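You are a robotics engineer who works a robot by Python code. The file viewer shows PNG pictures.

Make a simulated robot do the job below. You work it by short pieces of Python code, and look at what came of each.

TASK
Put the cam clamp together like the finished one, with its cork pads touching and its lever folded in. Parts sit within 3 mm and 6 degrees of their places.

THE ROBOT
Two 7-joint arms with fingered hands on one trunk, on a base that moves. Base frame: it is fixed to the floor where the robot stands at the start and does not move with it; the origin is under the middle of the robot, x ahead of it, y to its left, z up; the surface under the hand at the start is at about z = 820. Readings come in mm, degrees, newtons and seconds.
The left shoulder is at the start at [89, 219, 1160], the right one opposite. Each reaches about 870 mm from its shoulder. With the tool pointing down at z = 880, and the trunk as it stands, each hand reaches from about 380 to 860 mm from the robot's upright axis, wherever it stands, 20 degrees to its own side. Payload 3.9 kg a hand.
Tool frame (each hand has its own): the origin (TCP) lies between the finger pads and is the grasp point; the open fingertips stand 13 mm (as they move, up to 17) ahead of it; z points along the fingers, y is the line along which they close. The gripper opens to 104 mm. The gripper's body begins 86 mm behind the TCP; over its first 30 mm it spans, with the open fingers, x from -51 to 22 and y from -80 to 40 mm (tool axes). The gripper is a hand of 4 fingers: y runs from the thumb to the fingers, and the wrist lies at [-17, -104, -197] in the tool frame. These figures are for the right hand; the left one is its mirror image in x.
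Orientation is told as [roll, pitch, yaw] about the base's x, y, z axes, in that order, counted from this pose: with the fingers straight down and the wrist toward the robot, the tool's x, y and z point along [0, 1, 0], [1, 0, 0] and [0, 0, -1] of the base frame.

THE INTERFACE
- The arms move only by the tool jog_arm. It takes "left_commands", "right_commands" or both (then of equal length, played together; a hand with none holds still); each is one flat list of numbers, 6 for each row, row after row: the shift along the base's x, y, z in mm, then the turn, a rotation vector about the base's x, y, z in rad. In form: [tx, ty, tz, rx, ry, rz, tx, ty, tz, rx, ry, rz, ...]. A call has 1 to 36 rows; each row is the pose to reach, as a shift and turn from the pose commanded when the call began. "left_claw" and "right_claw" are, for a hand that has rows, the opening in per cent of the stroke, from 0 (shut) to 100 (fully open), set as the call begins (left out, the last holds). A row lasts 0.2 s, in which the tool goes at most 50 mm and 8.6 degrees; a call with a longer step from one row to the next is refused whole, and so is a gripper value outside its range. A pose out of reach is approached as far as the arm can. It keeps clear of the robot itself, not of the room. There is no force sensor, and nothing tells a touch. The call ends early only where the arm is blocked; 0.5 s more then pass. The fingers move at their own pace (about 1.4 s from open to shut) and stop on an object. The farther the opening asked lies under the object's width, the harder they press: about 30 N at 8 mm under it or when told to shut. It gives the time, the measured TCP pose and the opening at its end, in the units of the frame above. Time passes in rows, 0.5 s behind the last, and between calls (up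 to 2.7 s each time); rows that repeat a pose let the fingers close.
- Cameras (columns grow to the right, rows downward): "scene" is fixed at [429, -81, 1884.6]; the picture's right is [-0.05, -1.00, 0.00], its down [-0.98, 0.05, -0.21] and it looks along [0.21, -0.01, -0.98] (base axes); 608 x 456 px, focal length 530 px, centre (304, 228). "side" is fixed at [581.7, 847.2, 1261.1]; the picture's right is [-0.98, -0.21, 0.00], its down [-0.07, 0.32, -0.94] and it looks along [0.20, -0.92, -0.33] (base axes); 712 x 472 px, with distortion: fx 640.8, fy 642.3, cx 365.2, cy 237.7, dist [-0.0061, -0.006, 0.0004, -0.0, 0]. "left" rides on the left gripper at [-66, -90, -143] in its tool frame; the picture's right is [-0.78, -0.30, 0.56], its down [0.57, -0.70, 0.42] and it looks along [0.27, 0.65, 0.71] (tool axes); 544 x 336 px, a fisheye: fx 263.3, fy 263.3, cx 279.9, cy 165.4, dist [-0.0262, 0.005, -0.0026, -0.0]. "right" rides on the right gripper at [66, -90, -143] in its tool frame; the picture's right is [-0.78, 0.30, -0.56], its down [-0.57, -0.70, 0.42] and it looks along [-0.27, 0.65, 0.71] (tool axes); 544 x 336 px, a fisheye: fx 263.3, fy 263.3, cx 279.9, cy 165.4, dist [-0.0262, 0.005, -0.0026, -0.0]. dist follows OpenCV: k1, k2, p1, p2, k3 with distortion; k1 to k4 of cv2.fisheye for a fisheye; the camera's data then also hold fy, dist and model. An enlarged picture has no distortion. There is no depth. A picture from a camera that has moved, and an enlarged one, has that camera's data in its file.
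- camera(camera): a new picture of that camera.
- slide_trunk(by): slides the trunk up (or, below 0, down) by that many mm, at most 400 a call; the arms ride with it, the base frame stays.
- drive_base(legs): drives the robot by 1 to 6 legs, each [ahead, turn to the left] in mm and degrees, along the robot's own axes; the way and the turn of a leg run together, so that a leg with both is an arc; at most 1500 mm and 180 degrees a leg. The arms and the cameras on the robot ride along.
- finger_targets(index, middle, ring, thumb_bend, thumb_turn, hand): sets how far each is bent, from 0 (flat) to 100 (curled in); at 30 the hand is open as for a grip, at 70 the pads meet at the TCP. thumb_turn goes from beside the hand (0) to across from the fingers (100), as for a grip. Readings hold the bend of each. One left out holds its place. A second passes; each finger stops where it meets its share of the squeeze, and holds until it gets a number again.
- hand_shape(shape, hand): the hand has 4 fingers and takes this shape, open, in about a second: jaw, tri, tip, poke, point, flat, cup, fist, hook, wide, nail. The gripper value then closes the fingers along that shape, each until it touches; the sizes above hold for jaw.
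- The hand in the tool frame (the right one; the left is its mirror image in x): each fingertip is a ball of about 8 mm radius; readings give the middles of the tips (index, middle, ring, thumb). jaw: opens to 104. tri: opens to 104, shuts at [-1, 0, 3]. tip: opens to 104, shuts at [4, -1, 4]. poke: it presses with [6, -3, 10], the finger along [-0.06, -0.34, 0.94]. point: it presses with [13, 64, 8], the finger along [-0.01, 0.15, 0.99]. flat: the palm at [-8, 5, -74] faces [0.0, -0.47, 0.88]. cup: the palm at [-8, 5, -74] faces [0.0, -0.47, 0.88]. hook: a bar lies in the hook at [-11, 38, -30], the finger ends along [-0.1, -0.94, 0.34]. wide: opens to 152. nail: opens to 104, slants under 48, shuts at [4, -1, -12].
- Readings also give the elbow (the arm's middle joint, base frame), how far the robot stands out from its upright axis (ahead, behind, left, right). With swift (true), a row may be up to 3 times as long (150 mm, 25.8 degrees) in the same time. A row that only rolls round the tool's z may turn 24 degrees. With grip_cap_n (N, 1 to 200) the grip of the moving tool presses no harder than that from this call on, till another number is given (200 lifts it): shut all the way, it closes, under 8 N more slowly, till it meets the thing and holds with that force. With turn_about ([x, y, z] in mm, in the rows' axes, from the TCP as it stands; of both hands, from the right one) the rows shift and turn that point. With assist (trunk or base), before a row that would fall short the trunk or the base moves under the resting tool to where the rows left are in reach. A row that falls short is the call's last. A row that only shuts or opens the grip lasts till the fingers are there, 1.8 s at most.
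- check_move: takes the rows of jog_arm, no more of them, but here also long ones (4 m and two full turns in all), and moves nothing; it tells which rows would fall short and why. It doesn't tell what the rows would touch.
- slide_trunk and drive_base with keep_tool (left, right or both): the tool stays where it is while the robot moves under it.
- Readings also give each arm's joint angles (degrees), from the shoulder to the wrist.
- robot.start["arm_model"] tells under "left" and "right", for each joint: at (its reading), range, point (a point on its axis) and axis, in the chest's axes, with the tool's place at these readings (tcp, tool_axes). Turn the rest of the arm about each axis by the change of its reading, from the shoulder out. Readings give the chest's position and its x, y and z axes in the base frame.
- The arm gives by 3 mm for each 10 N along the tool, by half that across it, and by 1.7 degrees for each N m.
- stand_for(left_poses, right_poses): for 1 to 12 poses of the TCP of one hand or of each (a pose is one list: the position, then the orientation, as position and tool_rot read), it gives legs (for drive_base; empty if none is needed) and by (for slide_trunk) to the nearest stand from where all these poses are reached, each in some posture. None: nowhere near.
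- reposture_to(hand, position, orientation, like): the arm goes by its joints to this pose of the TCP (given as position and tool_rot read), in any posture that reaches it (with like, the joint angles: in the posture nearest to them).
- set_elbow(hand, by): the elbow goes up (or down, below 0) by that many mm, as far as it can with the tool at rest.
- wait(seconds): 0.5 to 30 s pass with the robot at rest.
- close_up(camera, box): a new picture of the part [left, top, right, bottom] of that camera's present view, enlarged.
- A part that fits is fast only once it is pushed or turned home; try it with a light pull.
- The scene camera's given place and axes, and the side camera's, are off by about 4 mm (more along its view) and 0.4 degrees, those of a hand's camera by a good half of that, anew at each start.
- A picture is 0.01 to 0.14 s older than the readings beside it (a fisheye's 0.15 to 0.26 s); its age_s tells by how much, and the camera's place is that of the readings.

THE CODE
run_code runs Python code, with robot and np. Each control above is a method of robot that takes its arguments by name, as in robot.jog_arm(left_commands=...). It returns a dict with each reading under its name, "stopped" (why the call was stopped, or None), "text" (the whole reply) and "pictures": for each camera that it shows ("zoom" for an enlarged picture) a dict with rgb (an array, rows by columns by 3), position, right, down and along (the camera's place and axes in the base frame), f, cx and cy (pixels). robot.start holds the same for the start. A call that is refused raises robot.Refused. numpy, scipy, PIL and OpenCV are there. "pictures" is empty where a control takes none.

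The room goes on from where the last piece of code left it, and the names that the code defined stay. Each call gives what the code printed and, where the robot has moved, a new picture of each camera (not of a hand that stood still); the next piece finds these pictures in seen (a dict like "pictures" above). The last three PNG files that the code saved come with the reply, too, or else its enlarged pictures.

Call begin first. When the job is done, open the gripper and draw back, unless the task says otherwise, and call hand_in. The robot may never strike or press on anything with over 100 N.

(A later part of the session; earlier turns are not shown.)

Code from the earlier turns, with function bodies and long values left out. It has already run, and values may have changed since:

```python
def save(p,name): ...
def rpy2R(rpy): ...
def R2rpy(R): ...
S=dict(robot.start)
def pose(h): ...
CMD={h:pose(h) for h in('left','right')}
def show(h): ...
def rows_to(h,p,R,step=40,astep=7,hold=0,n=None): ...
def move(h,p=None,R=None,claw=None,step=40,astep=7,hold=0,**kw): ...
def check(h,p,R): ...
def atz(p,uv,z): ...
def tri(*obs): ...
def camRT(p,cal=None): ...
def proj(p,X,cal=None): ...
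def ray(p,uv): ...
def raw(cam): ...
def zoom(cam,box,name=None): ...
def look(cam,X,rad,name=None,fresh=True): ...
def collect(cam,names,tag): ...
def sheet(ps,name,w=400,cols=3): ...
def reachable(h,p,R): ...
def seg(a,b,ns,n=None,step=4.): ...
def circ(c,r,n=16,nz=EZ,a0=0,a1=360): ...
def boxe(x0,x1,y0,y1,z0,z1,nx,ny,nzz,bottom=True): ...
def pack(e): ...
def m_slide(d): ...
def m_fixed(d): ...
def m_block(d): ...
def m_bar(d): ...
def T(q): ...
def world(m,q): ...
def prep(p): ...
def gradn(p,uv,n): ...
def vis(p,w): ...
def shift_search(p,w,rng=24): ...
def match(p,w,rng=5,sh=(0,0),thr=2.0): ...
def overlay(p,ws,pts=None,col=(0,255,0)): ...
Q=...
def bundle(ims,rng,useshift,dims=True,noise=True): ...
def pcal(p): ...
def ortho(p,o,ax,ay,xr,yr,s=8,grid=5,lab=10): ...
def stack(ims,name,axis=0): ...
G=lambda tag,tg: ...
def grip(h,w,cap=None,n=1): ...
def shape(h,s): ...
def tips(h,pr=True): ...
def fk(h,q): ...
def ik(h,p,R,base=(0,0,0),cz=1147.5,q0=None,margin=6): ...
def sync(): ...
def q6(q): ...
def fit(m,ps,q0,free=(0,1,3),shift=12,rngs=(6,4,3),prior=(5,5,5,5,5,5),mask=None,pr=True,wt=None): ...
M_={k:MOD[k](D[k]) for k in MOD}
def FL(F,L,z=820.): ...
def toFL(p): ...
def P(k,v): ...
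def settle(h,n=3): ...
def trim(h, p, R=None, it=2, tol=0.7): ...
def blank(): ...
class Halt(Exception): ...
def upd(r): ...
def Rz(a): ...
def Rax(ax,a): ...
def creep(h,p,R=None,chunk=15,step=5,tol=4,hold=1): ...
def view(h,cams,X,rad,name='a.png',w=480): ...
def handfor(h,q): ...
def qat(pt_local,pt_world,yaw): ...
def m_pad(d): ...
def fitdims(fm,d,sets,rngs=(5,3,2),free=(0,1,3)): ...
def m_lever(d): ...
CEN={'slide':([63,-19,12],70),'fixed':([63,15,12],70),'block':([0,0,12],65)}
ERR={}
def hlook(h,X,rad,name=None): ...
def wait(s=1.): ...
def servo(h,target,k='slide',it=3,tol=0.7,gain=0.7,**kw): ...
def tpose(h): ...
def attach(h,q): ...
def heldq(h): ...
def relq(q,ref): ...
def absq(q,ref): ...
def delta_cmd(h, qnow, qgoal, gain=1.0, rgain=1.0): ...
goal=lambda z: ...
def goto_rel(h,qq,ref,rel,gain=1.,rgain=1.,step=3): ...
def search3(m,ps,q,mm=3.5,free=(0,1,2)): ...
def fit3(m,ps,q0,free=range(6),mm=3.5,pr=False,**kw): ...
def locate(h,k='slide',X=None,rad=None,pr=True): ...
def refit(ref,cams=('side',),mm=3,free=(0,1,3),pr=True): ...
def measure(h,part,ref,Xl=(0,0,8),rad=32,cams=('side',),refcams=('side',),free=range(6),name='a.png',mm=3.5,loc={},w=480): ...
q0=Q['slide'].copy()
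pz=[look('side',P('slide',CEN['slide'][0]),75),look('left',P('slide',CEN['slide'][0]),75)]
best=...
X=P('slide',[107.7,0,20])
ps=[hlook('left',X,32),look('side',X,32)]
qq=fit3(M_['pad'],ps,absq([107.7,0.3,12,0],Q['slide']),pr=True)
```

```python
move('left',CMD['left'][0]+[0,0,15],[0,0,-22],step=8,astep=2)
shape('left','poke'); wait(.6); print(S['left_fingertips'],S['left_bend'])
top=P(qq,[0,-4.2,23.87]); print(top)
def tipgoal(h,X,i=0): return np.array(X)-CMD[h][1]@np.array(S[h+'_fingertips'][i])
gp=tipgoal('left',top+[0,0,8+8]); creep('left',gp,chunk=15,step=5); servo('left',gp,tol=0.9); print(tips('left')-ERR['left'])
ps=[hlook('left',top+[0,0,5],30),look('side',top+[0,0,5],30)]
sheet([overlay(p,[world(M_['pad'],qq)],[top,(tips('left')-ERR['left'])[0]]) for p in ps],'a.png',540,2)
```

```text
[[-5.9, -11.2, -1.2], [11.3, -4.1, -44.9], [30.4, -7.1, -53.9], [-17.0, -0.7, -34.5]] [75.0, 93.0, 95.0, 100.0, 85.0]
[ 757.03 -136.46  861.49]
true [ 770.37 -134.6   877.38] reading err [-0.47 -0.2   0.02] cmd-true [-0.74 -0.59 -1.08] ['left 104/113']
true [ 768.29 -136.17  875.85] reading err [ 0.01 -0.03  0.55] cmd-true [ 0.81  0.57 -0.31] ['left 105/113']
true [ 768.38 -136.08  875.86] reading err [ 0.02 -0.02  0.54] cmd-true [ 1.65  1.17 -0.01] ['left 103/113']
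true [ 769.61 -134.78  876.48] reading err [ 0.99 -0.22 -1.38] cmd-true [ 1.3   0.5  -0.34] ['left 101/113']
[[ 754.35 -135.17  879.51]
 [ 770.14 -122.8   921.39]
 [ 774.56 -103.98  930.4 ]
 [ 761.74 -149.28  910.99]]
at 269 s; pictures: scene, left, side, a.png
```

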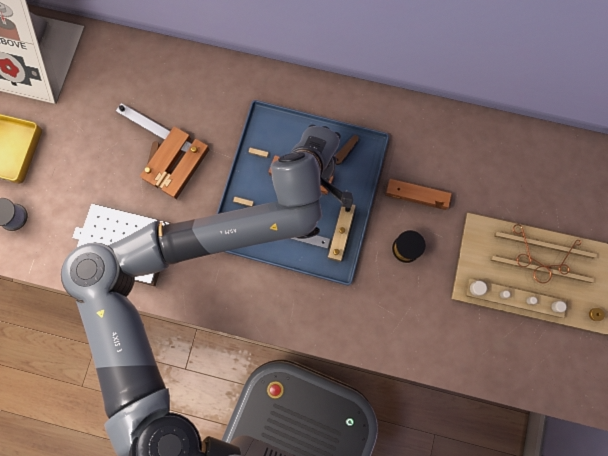

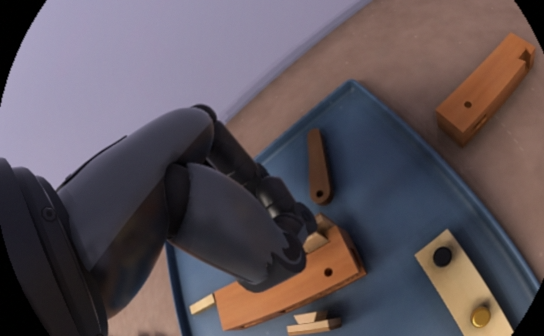

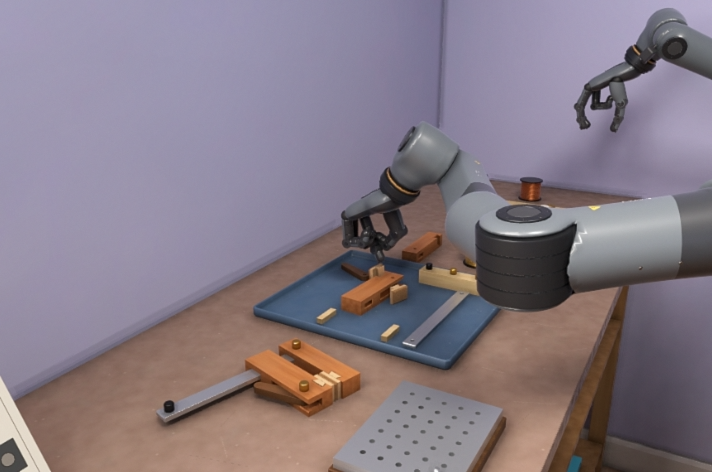

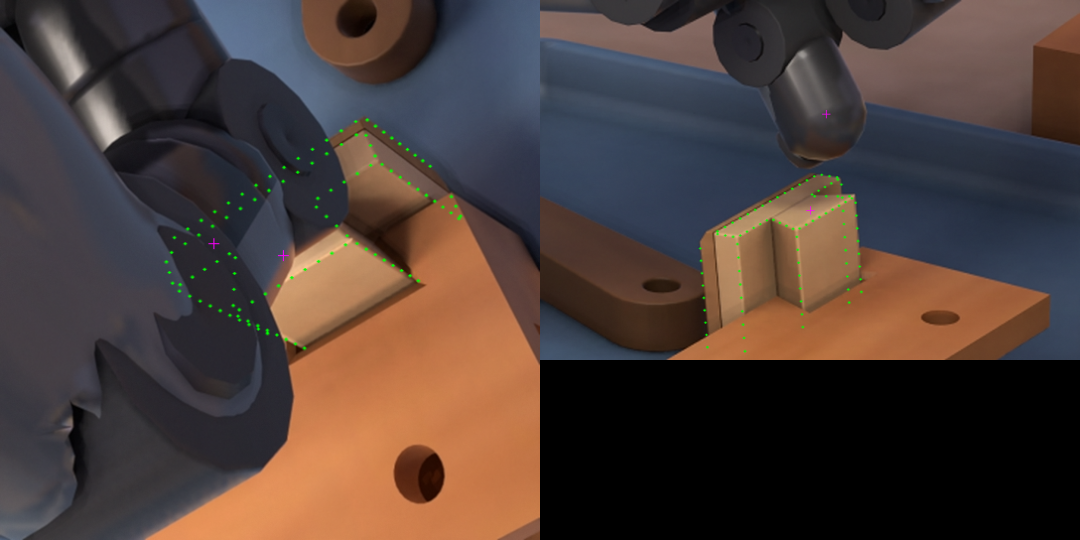

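```python
def padz(ref,q0,cams=('side',)):
    X=P(ref,[107.7,0,20]); ps=[look(c,X,32) for c in cams]
    return ps
inward=-T(Q['slide'])[0][:,1]
ims=[]
for dz,di in[(-8,0),(-4,0.6),(-4,0.4),(-4,0.2)]:
    move('left',CMD['left'][0]+[0,0,dz]+inward*di,step=2,hold=2); 
    e=pose('left')[0]-CMD['left'][0]; print(e,tips('left')[0],S['left_bend'])
    ims.append(look('side',P('slide',[107.7,0,26]),28))
    if e[2]>3: break
sheet(ims,'a.png',380,4)
```

```text
[-0.21 -0.62  1.15] [ 755.44 -135.29  872.32] [76.0, 93.0, 95.0, 100.0, 85.0]
[ 0.25 -0.15  0.15] [ 755.34 -134.59  867.32] [76.0, 93.0, 95.0, 100.0, 85.0]
[-1.58 -0.3  -0.45] [ 753.14 -134.59  862.72] [76.0, 93.0, 95.0, 100.0, 85.0]
[-1.5  -0.78 -0.15] [ 753.04 -134.99  859.02] [76.0, 93.0, 95.0, 100.0, 85.0]
at 275 s; pictures: scene, left, side, a.png
```

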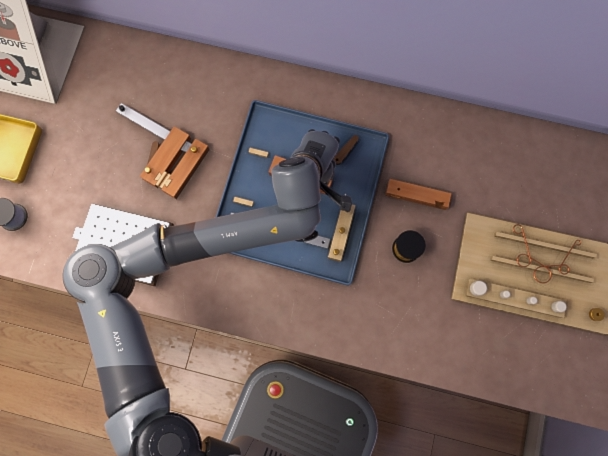

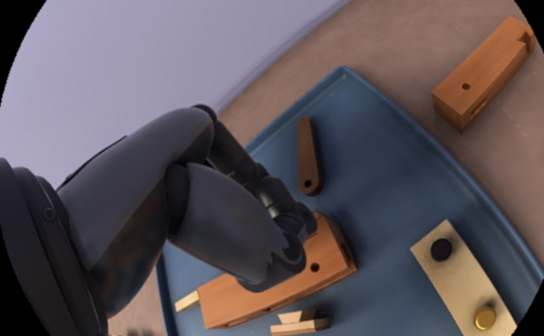

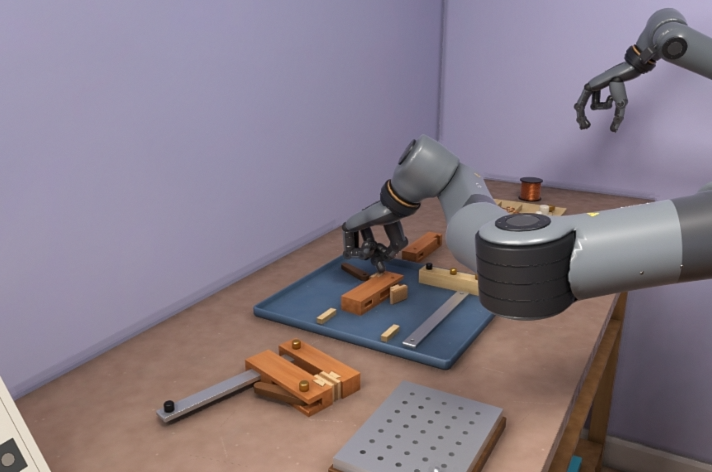

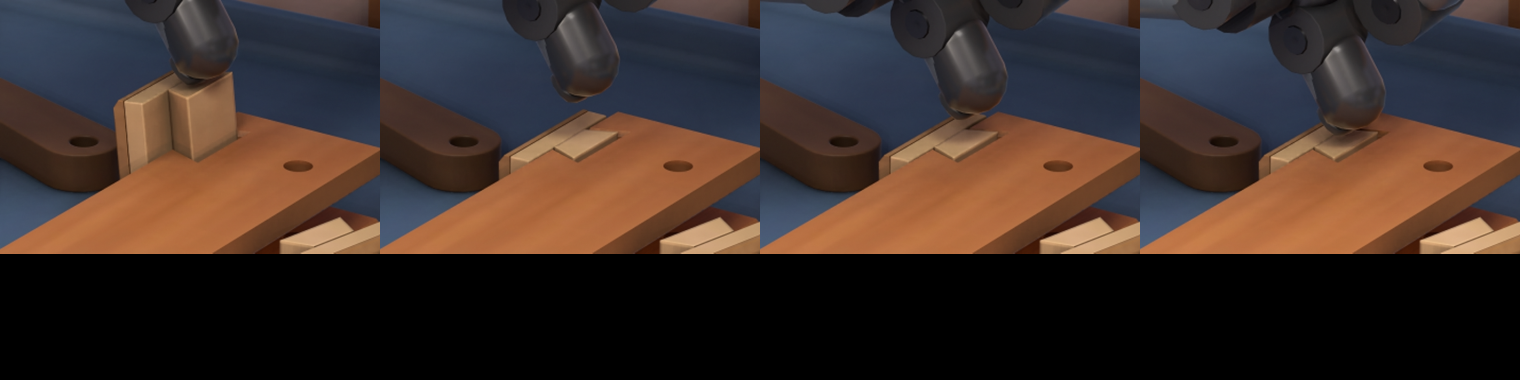

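```python
move('left',CMD['left'][0]+[0,0,-2.5],step=1.5,hold=2); print(pose('left')[0]-CMD['left'][0],tips('left')[0],S['left_bend'])
creep('left',CMD['left'][0]+[0,0,50],chunk=25,step=6,tol=6); move('left',CMD['left'][0]+[-10,50,20],step=12); wait(.5)
refit('slide',('side',)); locate('left')
X=P('slide',[107.7,0,20]); ps=[hlook('left',X,32),look('side',X,32),look('scene',X,32)]
qq=fit3(M_['pad'],ps,absq([107.7,0.3,0,0],Q['slide']),pr=True); print(relq(qq,Q['slide']))
sheet([overlay(p,[world(M_['pad'],qq),world(M_['slide'],Q['slide'])]) for p in ps],'a.png',480,3)
```

```text
[-0.5  -1.48  1.55] [ 754.04 -135.69  858.22] [76.0, 93.0, 95.0, 100.0, 85.0]
true [757.39 -84.8  921.97] reading err [1.01 0.6  1.33] cmd-true [2.41 0.97 1.68] ['left 82/101']
fit [ 759.28 -137.56  824.29 -112.03    0.01   -0.1 ] d [ 0.4 -0.2 -0.1  0.4  0.  -0.1] ['left 62/97', 'side 49/95', 'scene 73/109']
[107.71   0.73  -0.11   0.38   0.01  -0.1 ]
at 282 s; pictures: scene, left, side, a.png
```

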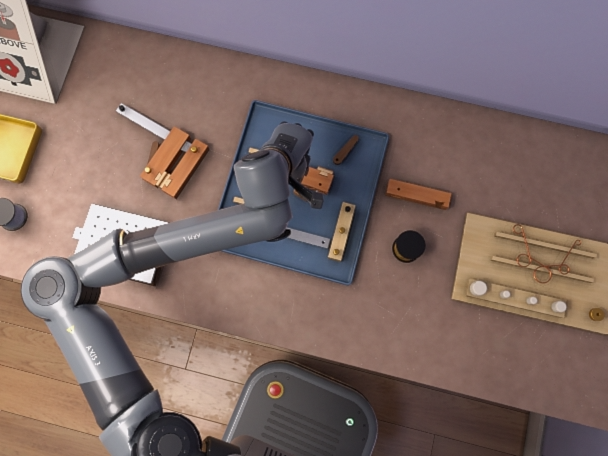

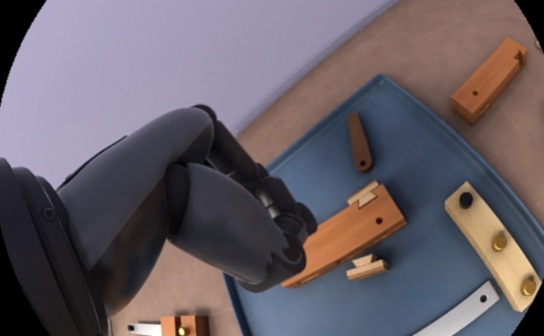

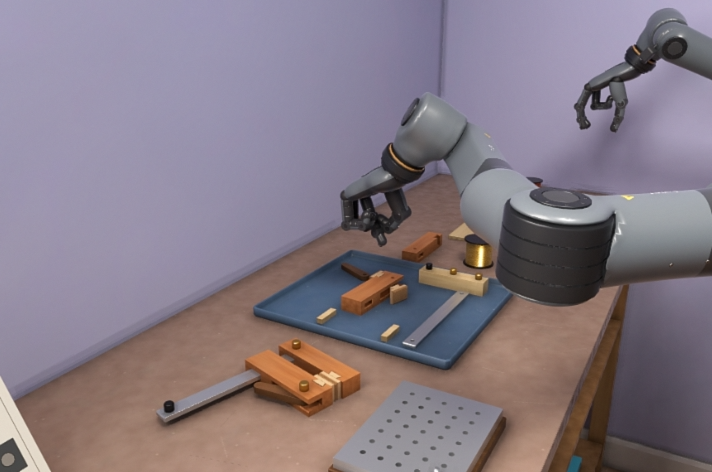

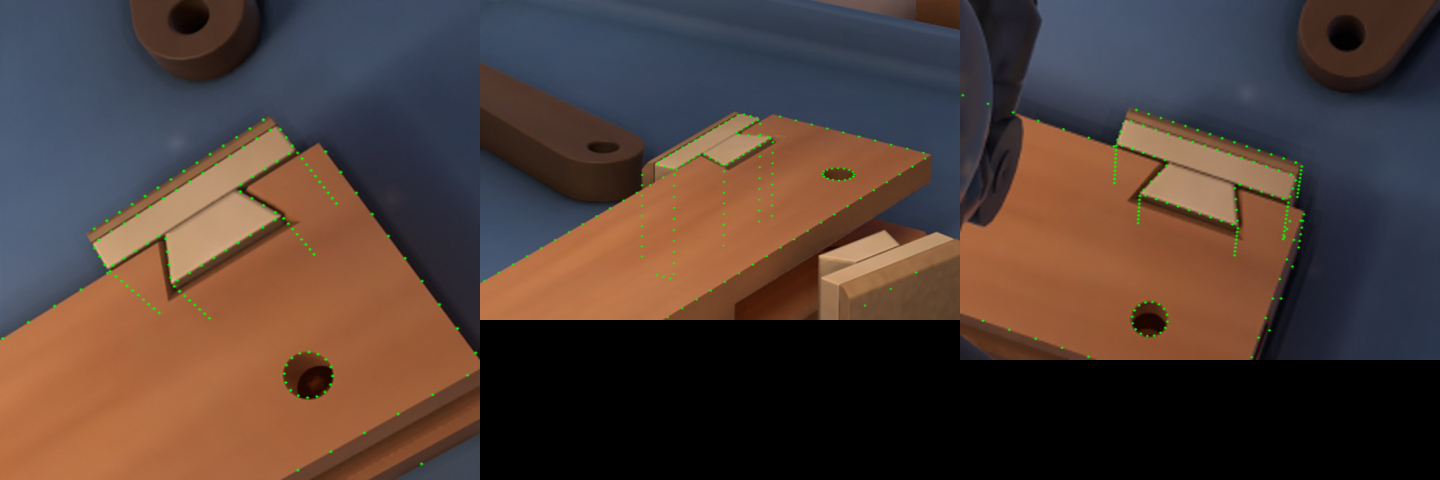

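```python
shape('left','tri'); grip('left',54,n=3)
sc=raw('scene')
Rg=rpy2R([0,0,Q['slide'][3]+90]); g=P('slide',[47,-18.8,14.5+3.5]); print(g)
move('left',g+[0,0,50],Rg,step=12,astep=3); creep('left',g+[0,0,22],chunk=14); locate('left'); print(tips('left')-ERR['left'])
creep('left',g,chunk=11,step=4); wait(.5); locate('left')
ps=view('left',['left','side'],g,60)
```

```text
[764.37 -73.99 842.4 ]
true [764.86 -72.97 867.4 ] reading err [-0.66 -1.63 -2.7 ] cmd-true [-0.49 -1.02 -3.01] ['left 72/101']
[[793.57 -96.   863.74]
 [800.46 -76.   863.95]
 [770.18 -42.23 921.32]
 [731.22 -59.05 864.87]]
true [764.6  -73.91 842.22] reading err [ 0.5  -0.49  0.58] cmd-true [-0.23 -0.08  0.18] ['left 67/101']
at 290 s; pictures: scene, left, side, a.png
```

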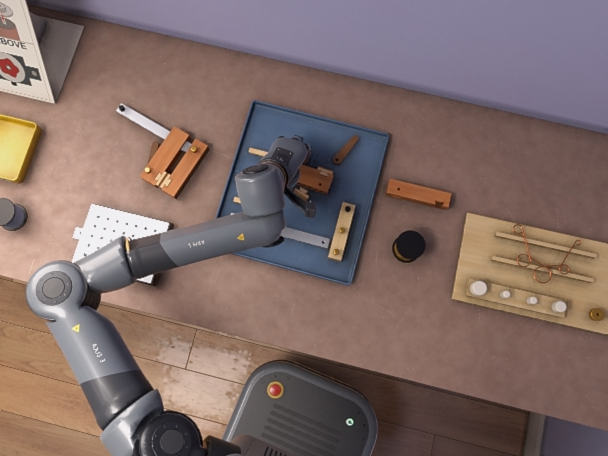

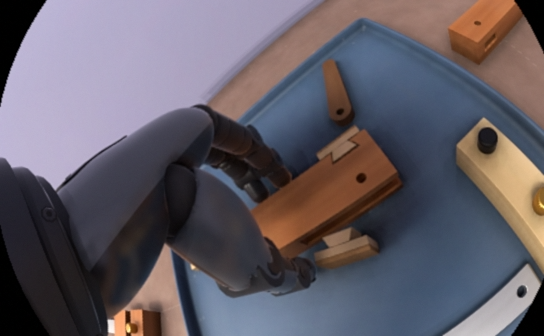

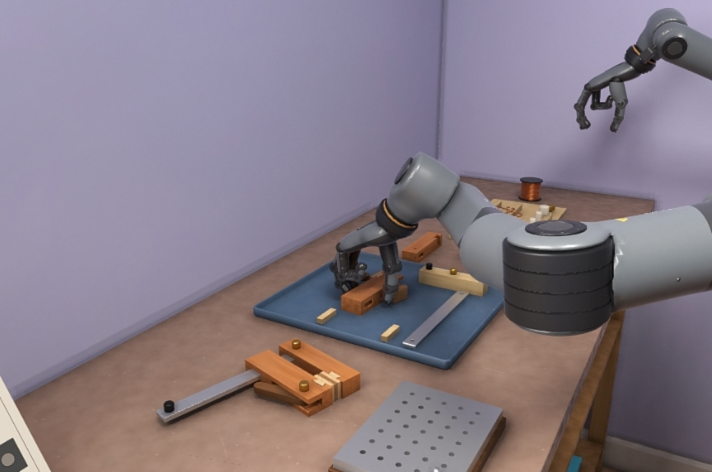

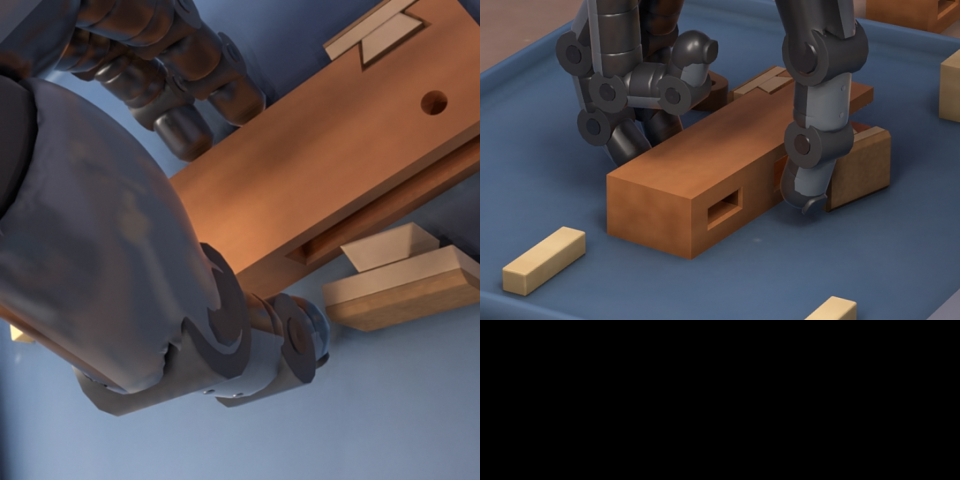

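```python
grip('left',0,cap=14); wait(.5); print(S['left_grip_width'],S['left_fingertips'])
assert 29<S['left_grip_width']<40
attach('left',Q['slide'])
creep('left',CMD['left'][0]+[3,-1,20],chunk=10,step=4)
ph,Rh=handfor('left',qat([63,-19,0],FL(828,152,844),-106.3))
if reachable('left',ph,Rh): move('left',ph,Rh,step=8,astep=2,hold=2)
wait(.5); ERR['left']=np.zeros(3); print(S['left_joint angles'])
q0=heldq('left'); X=P(q0,[63,-19,12]); ps=[look('side',X,75),look('scene',X,75),look('left',X,70)]
qq=fit3(M_['slide'],ps[:2],q0,pr=True,mm=4); attach('left',qq)
sheet([overlay(p,[world(M_['slide'],qq)]) for p in ps],'a.png',480,3)
```

```text
32.0 [[-8.6, 23.7, 3.5], [10.8, 23.2, 3.7], [29.9, -6.1, -63.2], [-0.1, -24.5, 3.5]]
[60.7, 67.8, -58.2, 98.3, 55.5, -66.7, 57.3]
fit [ 871.22  -29.66  845.34 -105.83   -0.33    1.17] d [-2.   1.5 -0.2  0.5 -0.4  1.1] ['side 81/113', 'scene 53/101']
at 298 s; pictures: scene, left, side, a.png
```

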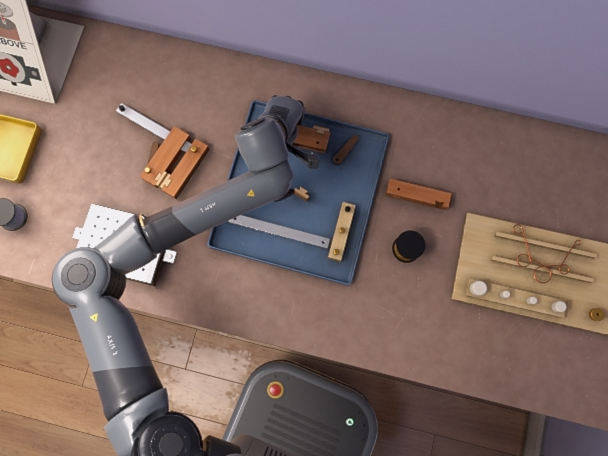

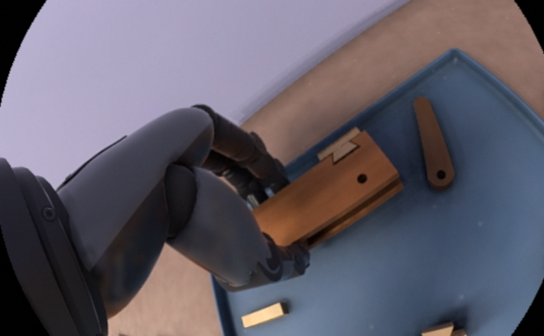

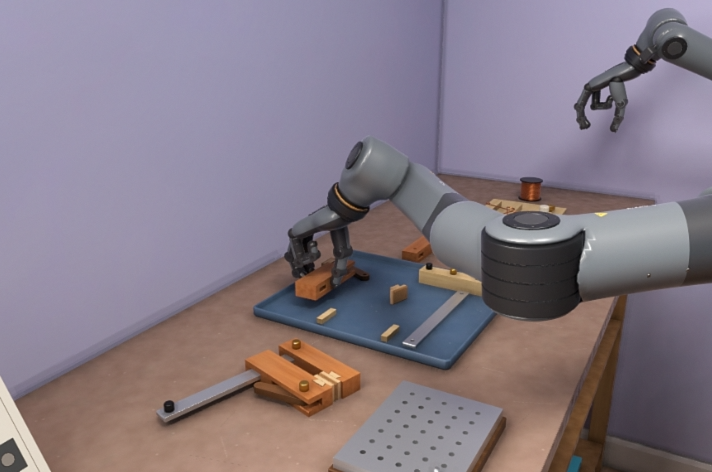

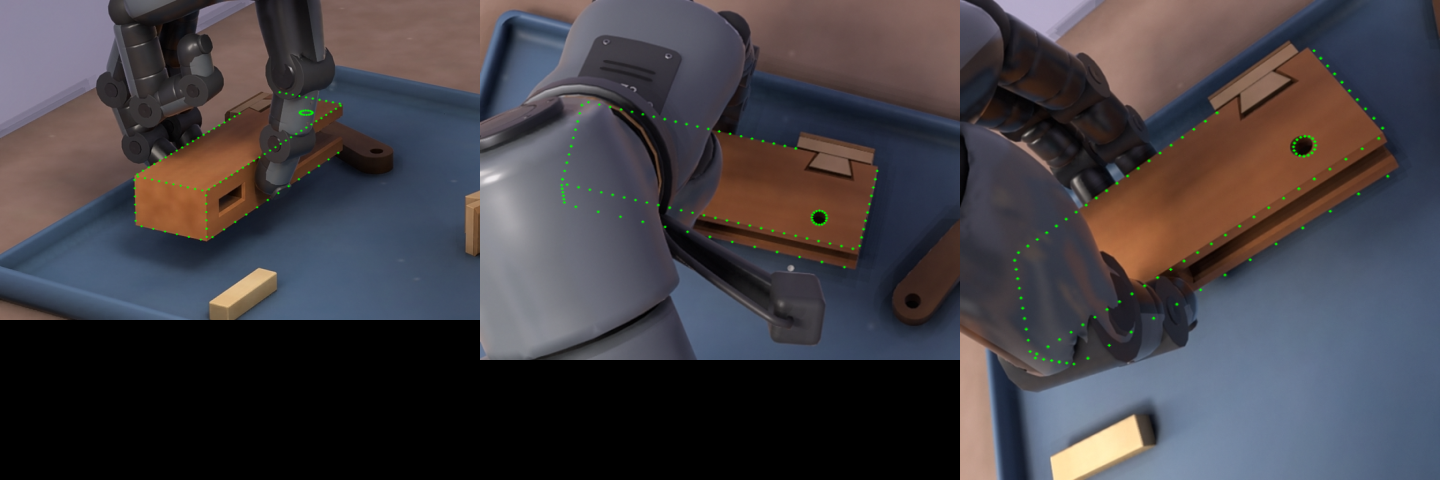

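```python
def setdown(h,part,qnow,zfloor,c,openw,up=60):
    qg=qat(c,np.r_[P(qnow,c)[:2],zfloor-0.2],qnow[3]); p,R=delta_cmd(h,qnow,qg)
    move(h,CMD[h][0]*[0,0,1]+p*[1,1,0],R,step=3,astep=1.5); creep(h,p,chunk=10,step=3,hold=2); wait(.5); show(h)
    grip(h,openw,n=4); creep(h,CMD[h][0]+[0,0,up],chunk=30,step=6,tol=5)
    Q[part]=qg; Q[part][2]=zfloor
setdown('left','slide',qq,824.4,[63,-19,0],52)
move('left',[700,120,1020],[0,0,-20],step=20,astep=4)
refit('slide',('side','scene'))
for base in[(100,-27,-15),(100,-27,-8),(100,-27,0)]:
    print(base,ik('right',[719,-90,847],[0,0,-35],base,1054),ik('right',P('fixed',[107.7,0,40]),[0,0,-17],base,1054),ik('right',[825,-198,838],[0,0,48],base,1054))
blank()
```

```text
left [841.5 -71.6 842.9] [ -1.2  -0.3 -16.8] w 31.1 cmd [842.38 -70.69 841.46] [ -1.16  -0.24 -16.68] t 302.2
   slide moved [-0.   -0.42  0.  ] yaw 0.48 ['side 112/113', 'scene 110/113']
(100, -27, -15) (0.0, array([ 80.,  17., -73.,  84.,  44., -95.,  99.])) (0.0, array([ 44.,  47., -36., 106.,  37., -85.,  51.])) (0.0, array([ 78.,  10., -34.,  34.,  70., -68., -36.]))
(100, -27, -8) (0.0, array([  70.,   24.,  -65.,   91.,   36., -102.,   98.])) (0.0, array([ 38.,  61., -34., 113.,  42., -82.,  57.])) (0.0, array([ 67.,  26., -38.,  57.,  72., -69., -25.]))
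(100, -27, 0) (0.0, array([  58.,   30.,  -54.,   98.,   28., -109.,   94.])) (0.0, array([ 30.,  82., -33., 121.,  51., -72.,  66.])) (0.0, array([ 58.,  40., -36.,  71.,  74., -69., -19.]))
at 310 s; pictures: scene, left, side, z.png
```

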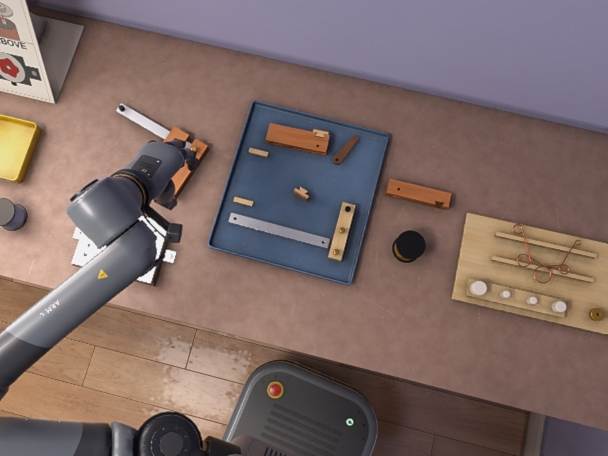

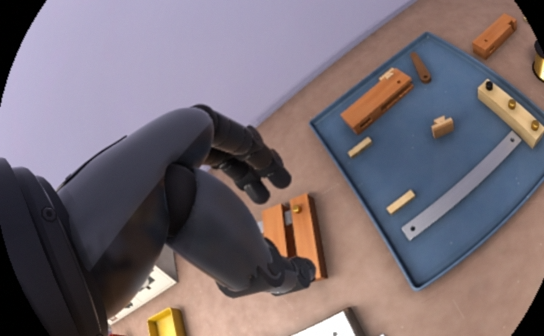

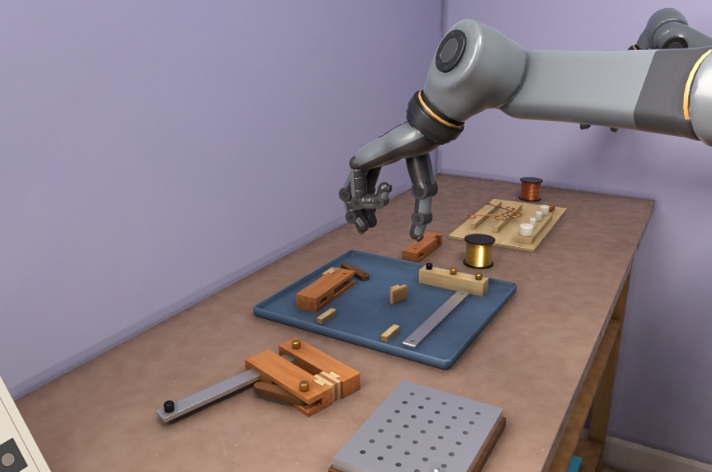

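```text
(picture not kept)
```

```python
def base(): 
    b=S['robot x, y, heading']; return np.array([b[0],b[1],0.]),b[2]
def rob(p): 
    b,hd=base(); return b+Rz(hd)@np.array(p,float)
def park(h):
    s=1 if h=='left' else -1; p=rob([470,s*340,1100]); o=[0,0,base()[1]]
    if reachable(h,p,o): move(h,p,o,step=25,astep=5)
park('left')
upd(robot.drive_base(legs=[[0,14]])); sync(); print(S['robot x, y, heading'])
Q['padB']=fit3(M_['pad'],[look(c,P('padB',[0,0,12]),26) for c in('scene','side')],Q['padB'],free=(0,1,3),pr=True)
grip('right',30,n=2)
Rg=rpy2R([0,0,Q['padB'][3]-90]); g=P('padB',[0,0.2,23.87-3.8])-Rg@np.array([-1.2,0,3.5]); print(g)
if reachable('right',[650,-280,980],[0,0,-20]): move('right',[650,-280,980],[0,0,-20],step=20,astep=4)
if reachable('right',g+[0,0,55],Rg):
    move('right',g+[0,0,55],Rg,step=15,astep=4,hold=3); show('right'); print(S['right_joint angles'],S['right_elbow'],S['right_fingertips'])
    reachable('right',g,Rg)
blank()
```

```text
[103.9, -29.8, -11.0]
fit [718.94 -89.66 824.3   55.15   0.     0.  ] d [-0.  -0.   0.   0.1  0.   0. ] ['scene 103/104', 'side 94/104']
[719.47 -88.56 847.87]
right hand would fall short: row 1, 2, 3, 4, 5, 6, 7, 8 (row 1: joint 1, 2 at its end (1 is at the shoulder); short by 16.0 mm and 1.0 degrees; another posture of the arm reaches the last pose; with assist the robot looks for a place from which the rows are in reach)
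right fingertips at the last pose, as now bent (base frame): [[742.0, -94.0, 899.0], [731.0, -111.0, 899.0], [696.0, -109.0, 957.0], [699.0, -75.0, 901.0]]
at 318 s; pictures: scene, right, left, side, z.png
```

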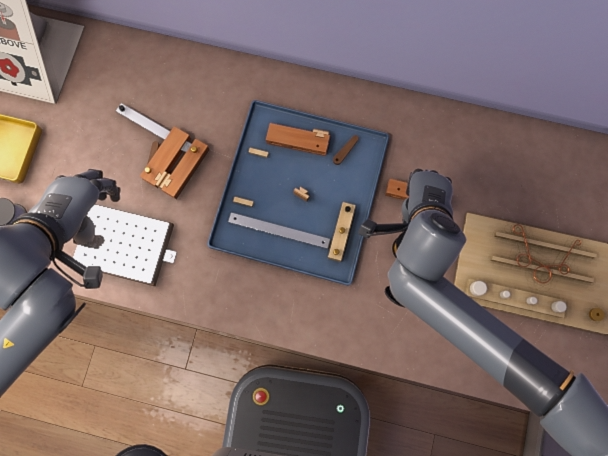

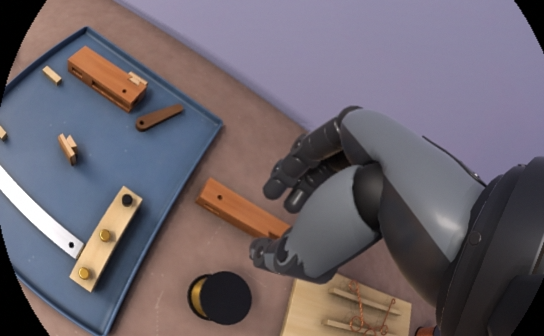

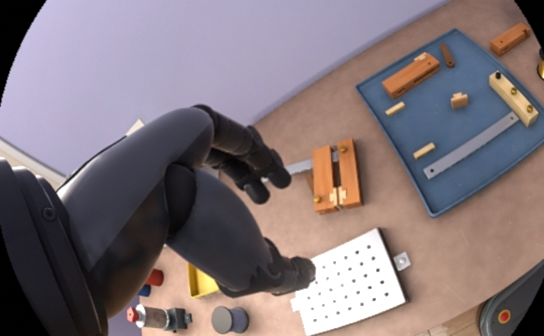

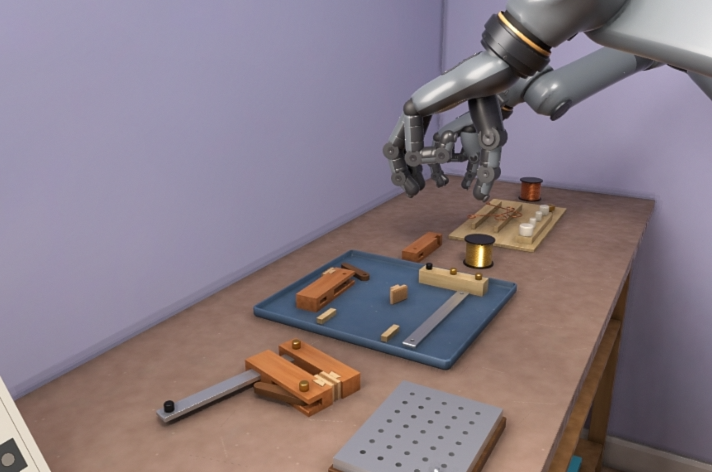

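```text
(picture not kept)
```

```python
print(S['right_joint angles'],S['right_elbow'],S['chest position'])
def bstate(): 
    b=S['robot x, y, heading']; return (S['chest position'][0],S['chest position'][1],b[2]),S['chest position'][2]
def repost(h,p,o,like=None):
    if like is None: e,like=ik(h,p,o,*bstate()); print('like',e,like)
    upd(robot.reposture_to(hand=h,position=[float(x) for x in p],orientation=[float(x) for x in o],like=[float(x) for x in like])); wait(.5); CMD[h]=(np.array(p,float),rpy2R(o)); show(h); print(S[h+'_joint angles'],S[h+'_elbow'])
repost('right',[690,-250,1000],[0,0,-15])
if reachable('right',g+[0,0,55],Rg):
    move('right',g+[0,0,55],Rg,step=15,astep=4,hold=3); show('right'); print(S['right_joint angles'],S['right_elbow'],S['right_fingertips'])
    reachable('right',g,Rg)
```

```text
[-53.0, 146.6, 66.8, 112.7, 85.0, -61.1, 79.4] [251.3, -447.5, 1224.5] [102.2, -27.8, 1046.1]
like 0.0 [  66.   45.  -38.  108.   49. -102.   61.]
right [ 689.8 -249.1 1000.2] [ -0.1   0.2 -15.1] w 30.0 cmd [ 690. -250. 1000.] [  0.   0. -15.] t 322.6
[72.1, 52.5, -46.8, 109.1, 56.9, -96.1, 66.0] [358.6, -462.7, 1047.5]
right [718.8 -86.6 902.6] [ -0.2   0.1 -34.7] w 30.0 cmd [719.47 -88.56 902.87] [  0.     0.   -34.85] t 326.2
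[79.0, 22.0, -63.8, 89.0, 43.8, -104.5, 96.2] [428.4, -325.7, 1020.9] [[9.1, 21.0, 4.5], [-11.5, 22.2, 4.3], [-30.1, -6.8, -53.5], [0.6, -24.1, 1.8]]
at 326 s; pictures: scene, right, side
```

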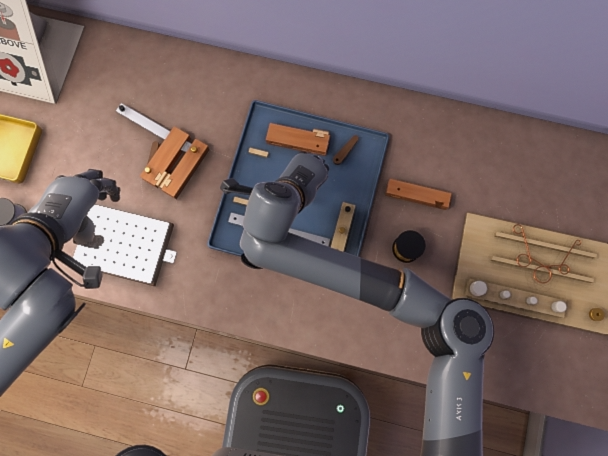

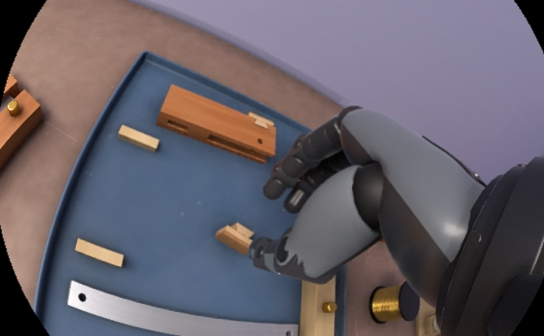

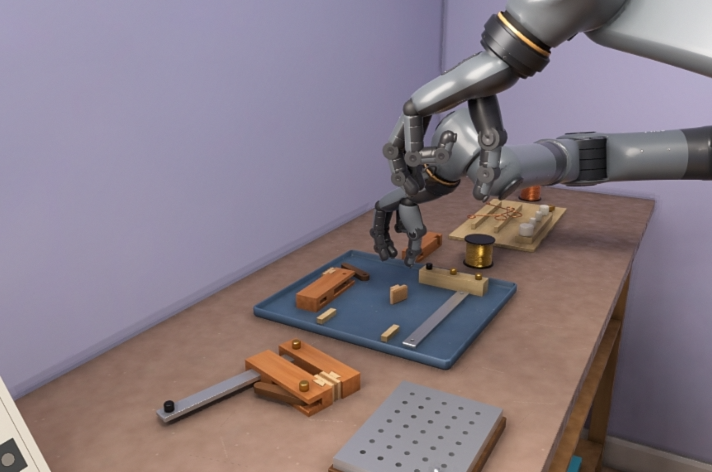

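```python
creep('right',g+[0,0,18],chunk=19); wait(.5); tp=locate('right'); 
creep('right',CMD['right'][0]+(g-tp)*[1,1,0]*0.8+[0,0,-17],chunk=9,step=4); tp=servo('right',g,it=4,tol=0.8,gain=0.6); print(g)
grip('right',23,n=2); print(S['right_fingertips'])
ps=view('right',['right','side'],P('padB',[0,0,20]),32)
```

```text
true [720.09 -88.87 865.33] reading err [-0.89  1.07  0.57] cmd-true [-0.62  0.31  0.54] ['right 100/101']
true [718.82 -90.94 848.32] reading err [-0.52  2.04  0.08] cmd-true [0.15 2.62 0.55] ['right 100/101']
true [720.37 -88.35 848.03] reading err [-0.37  0.75 -0.23] cmd-true [-1.02  1.46  0.57] ['right 100/101']
true [720.4  -88.55 849.19] reading err [-0.3   1.45 -0.79] cmd-true [-1.59  1.54 -0.69] ['right 100/101']
true [717.86 -87.5  847.15] reading err [ 0.64  0.8  -0.15] cmd-true [0.39 0.48 0.56] ['right 100/101']
true [718.26 -88.6  847.78] reading err [0.44 0.9  0.12] cmd-true [0.95 0.94 0.36] ['right 100/101']
[719.47 -88.56 847.87]
[[8.2, 18.2, 4.8], [-11.5, 19.3, 4.0], [-30.1, -6.8, -53.5], [-0.1, -19.4, 2.1]]
at 336 s; pictures: scene, right, side, a.png
```

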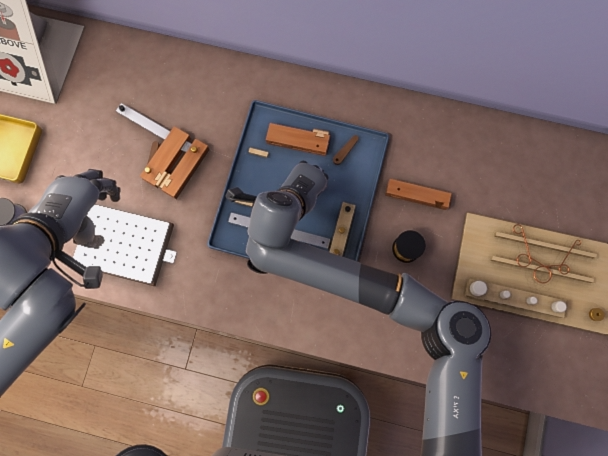

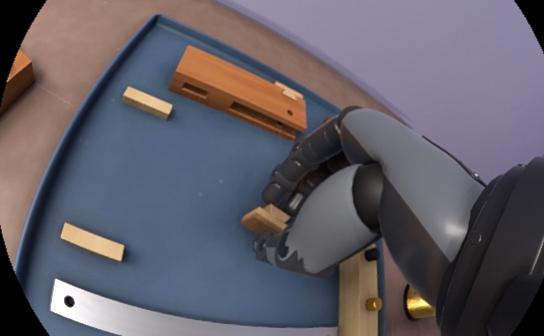

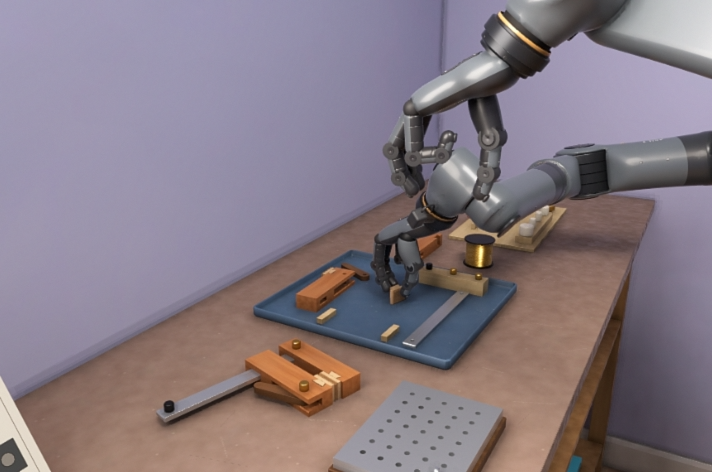

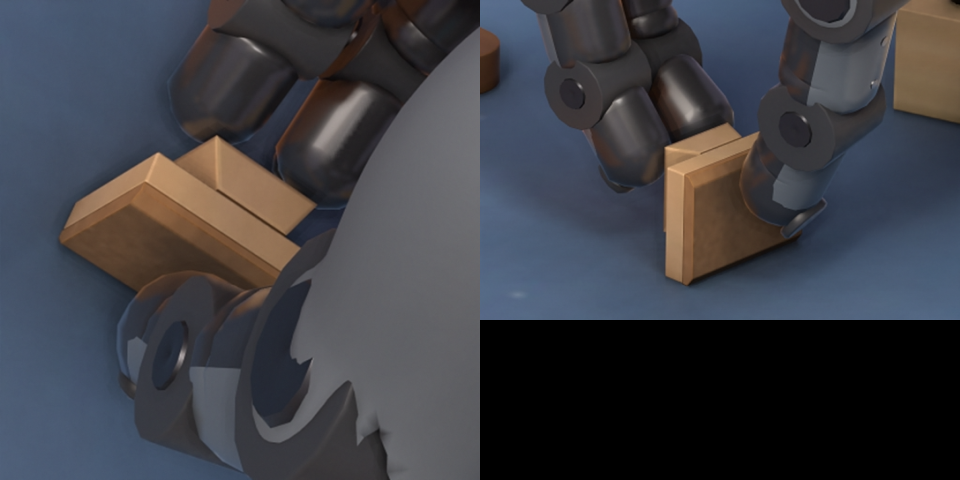

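```python
move('right',CMD['right'][0]+[0.5,0.3,-0.8],hold=1); wait(.5); locate('right')
grip('right',0,cap=6); wait(.5); print(S['right_grip_width'],S['right_fingertips']); locate('right')
attach('right',Q['padB'])
qq=measure('right','pad','slide',Xl=(0,0,14),refcams=(),name=None); print(qq)
creep('right',CMD['right'][0]+[0,0,20],chunk=10,step=4)
qq=measure('right','pad','slide',Xl=(0,0,14),refcams=()); print(qq)
```

```text
true [718.44 -88.57 847.66] reading err [ 0.56  0.97 -0.06] cmd-true [ 1.27  1.22 -0.32] ['right 100/101']
10.3 [[7.7, 13.4, 4.5], [-10.9, 11.8, 4.4], [-30.8, -7.5, -59.8], [0.9, -15.0, 2.9]]
true [718.55 -88.49 847.43] reading err [0.45 0.89 0.17] cmd-true [ 1.16  1.13 -0.09] ['right 100/101']
rel [  97.65 -132.53   -0.11  158.72    0.67    0.29] slip [-1.9  0.8  0.  -1.8  0.7  0.3] w 10.4 ['right 54/104', 'side 59/104']
[717.1  -88.85 824.29  53.36   0.67   0.29]
rel [  96.19 -132.07   19.41  158.82    0.55    0.31] slip [-1.8  1.3 -0.8  0.1 -0.1  0. ] w 10.4 ['right 54/104', 'side 67/104']
[717.93 -87.56 843.81  53.46   0.55   0.31]
at 342 s; pictures: scene, right, side, a.png
```

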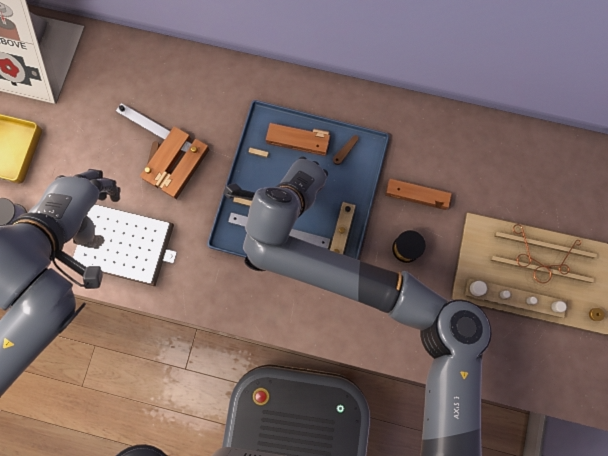

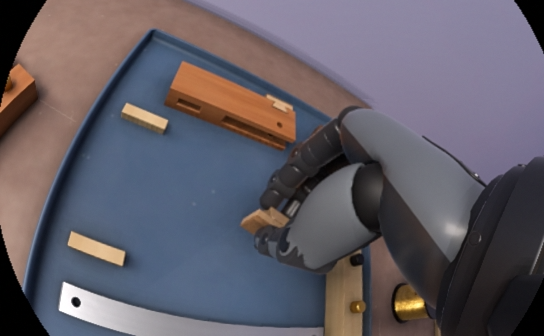

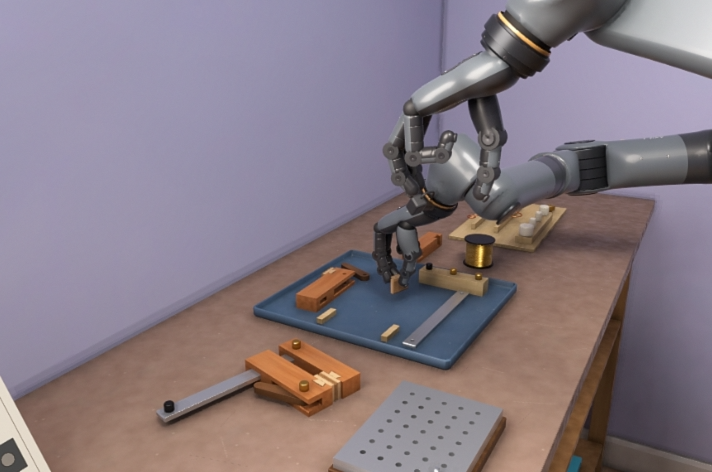

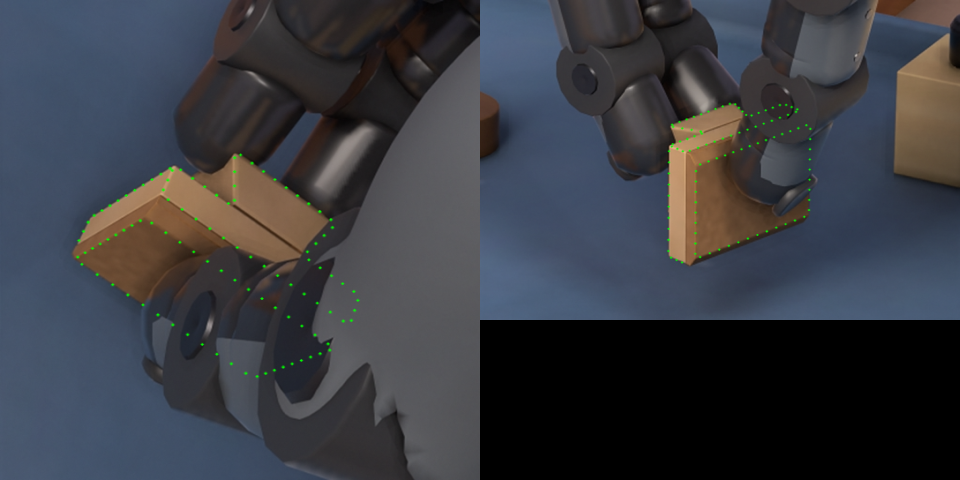

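```python
print(S['right_fingertips'])
creep('right',CMD['right'][0]+[0,0,30],chunk=15,step=5)
refit('fixed',('side','scene'))
goal=lambda z: absq([107.7,-0.9,z,180],Q['fixed'])
ph,Rh=handfor('right',goal(54))
if reachable('right',ph,Rh):
    move('right',ph,Rh,step=10,astep=2,hold=1); ph,Rh=handfor('right',goal(31)); creep('right',ph,Rh,chunk=12); show('right'); print(S['right_joint angles'],S['right_elbow'],S['right_fingertips'])
    qq=measure('right','pad','fixed',refcams=())
```

```text
[[7.7, 13.4, 4.5], [-10.9, 11.8, 4.4], [-30.3, -4.2, -64.9], [0.3, -15.0, 3.0]]
right [ 681.2 -362.2  874.6] [  0.1  -0.4 -15.1] w 11.4 cmd [ 681.21 -363.55  874.98] [  0.09  -0.46 -15.16] t 351.8
[54.0, 68.2, -49.7, 113.1, 51.8, -74.5, 61.1] [272.2, -523.1, 1017.8] [[7.7, 13.4, 4.5], [-10.9, 11.8, 4.4], [-30.3, -4.2, -64.9], [0.3, -15.0, 3.0]]
rel [106.51   0.63  32.36 179.95   0.21  -0.81] slip [ 1.3  0.1  2.  -0.1  0.2 -0.8] w 11.4 ['right 48/104', 'side 78/104']
at 352 s; pictures: scene, right, side, a.png
```

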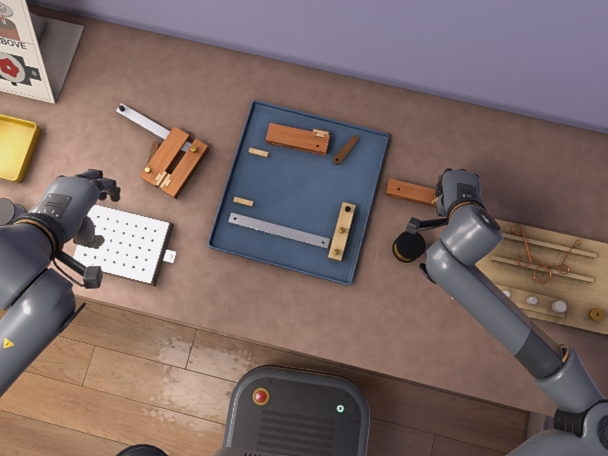

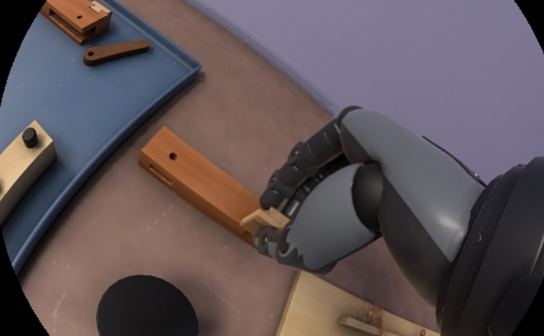

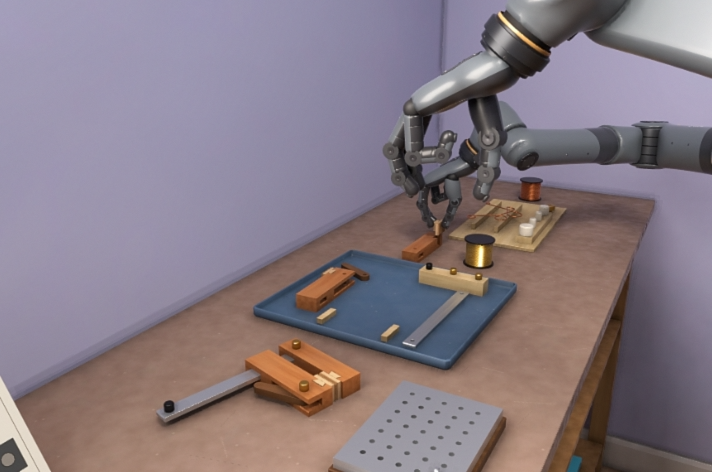

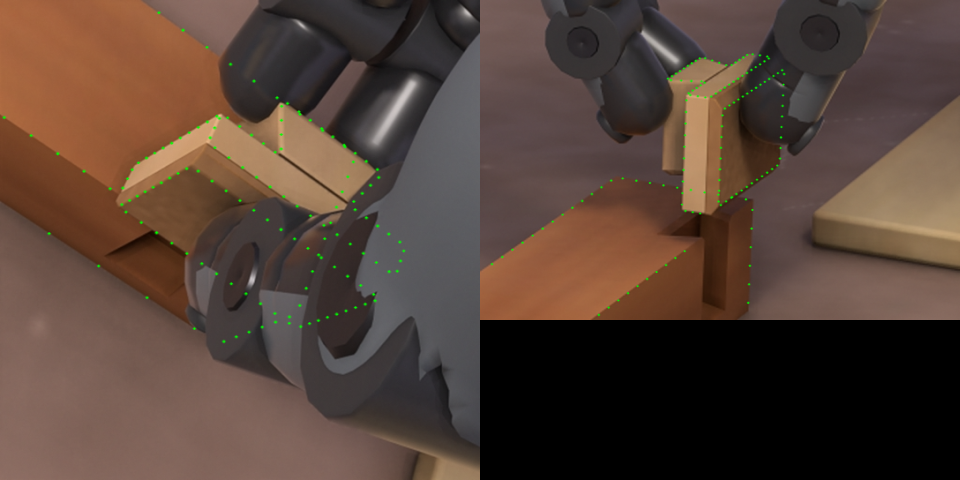

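```python
goto_rel('right',qq,'fixed',[107.7,-1.3,26.5,180],rgain=0.6); qq=measure('right','pad','fixed',refcams=(),name=None)
rq=relq(qq,Q['fixed'])
if rq[1]>-0.5: goto_rel('right',qq,'fixed',[107.7,-1.3,26,180],rgain=0.5); qq=measure('right','pad','fixed',refcams=(),name=None)
goto_rel('right',qq,'fixed',[107.7,-1.3,22.3,180],rgain=0.5,step=2); qq=measure('right','pad','fixed')
```

```text
rel [108.47  -1.13  25.77 179.94   0.18  -0.33] slip [-1.3  0.2 -0.9 -0.1  0.1 -0.1] w 11.4 ['right 53/104', 'side 79/104']
   fixed moved [-0.07 -0.42  0.  ] yaw -0.00 ['side 101/119']
rel [107.58  -0.98  21.73 179.95   0.22  -0.44] slip [ 1.8 -0.9 -0.2  0.   0.  -0.1] w 11.4 ['right 46/104', 'side 78/104']
at 355 s; pictures: scene, right, side, a.png
```

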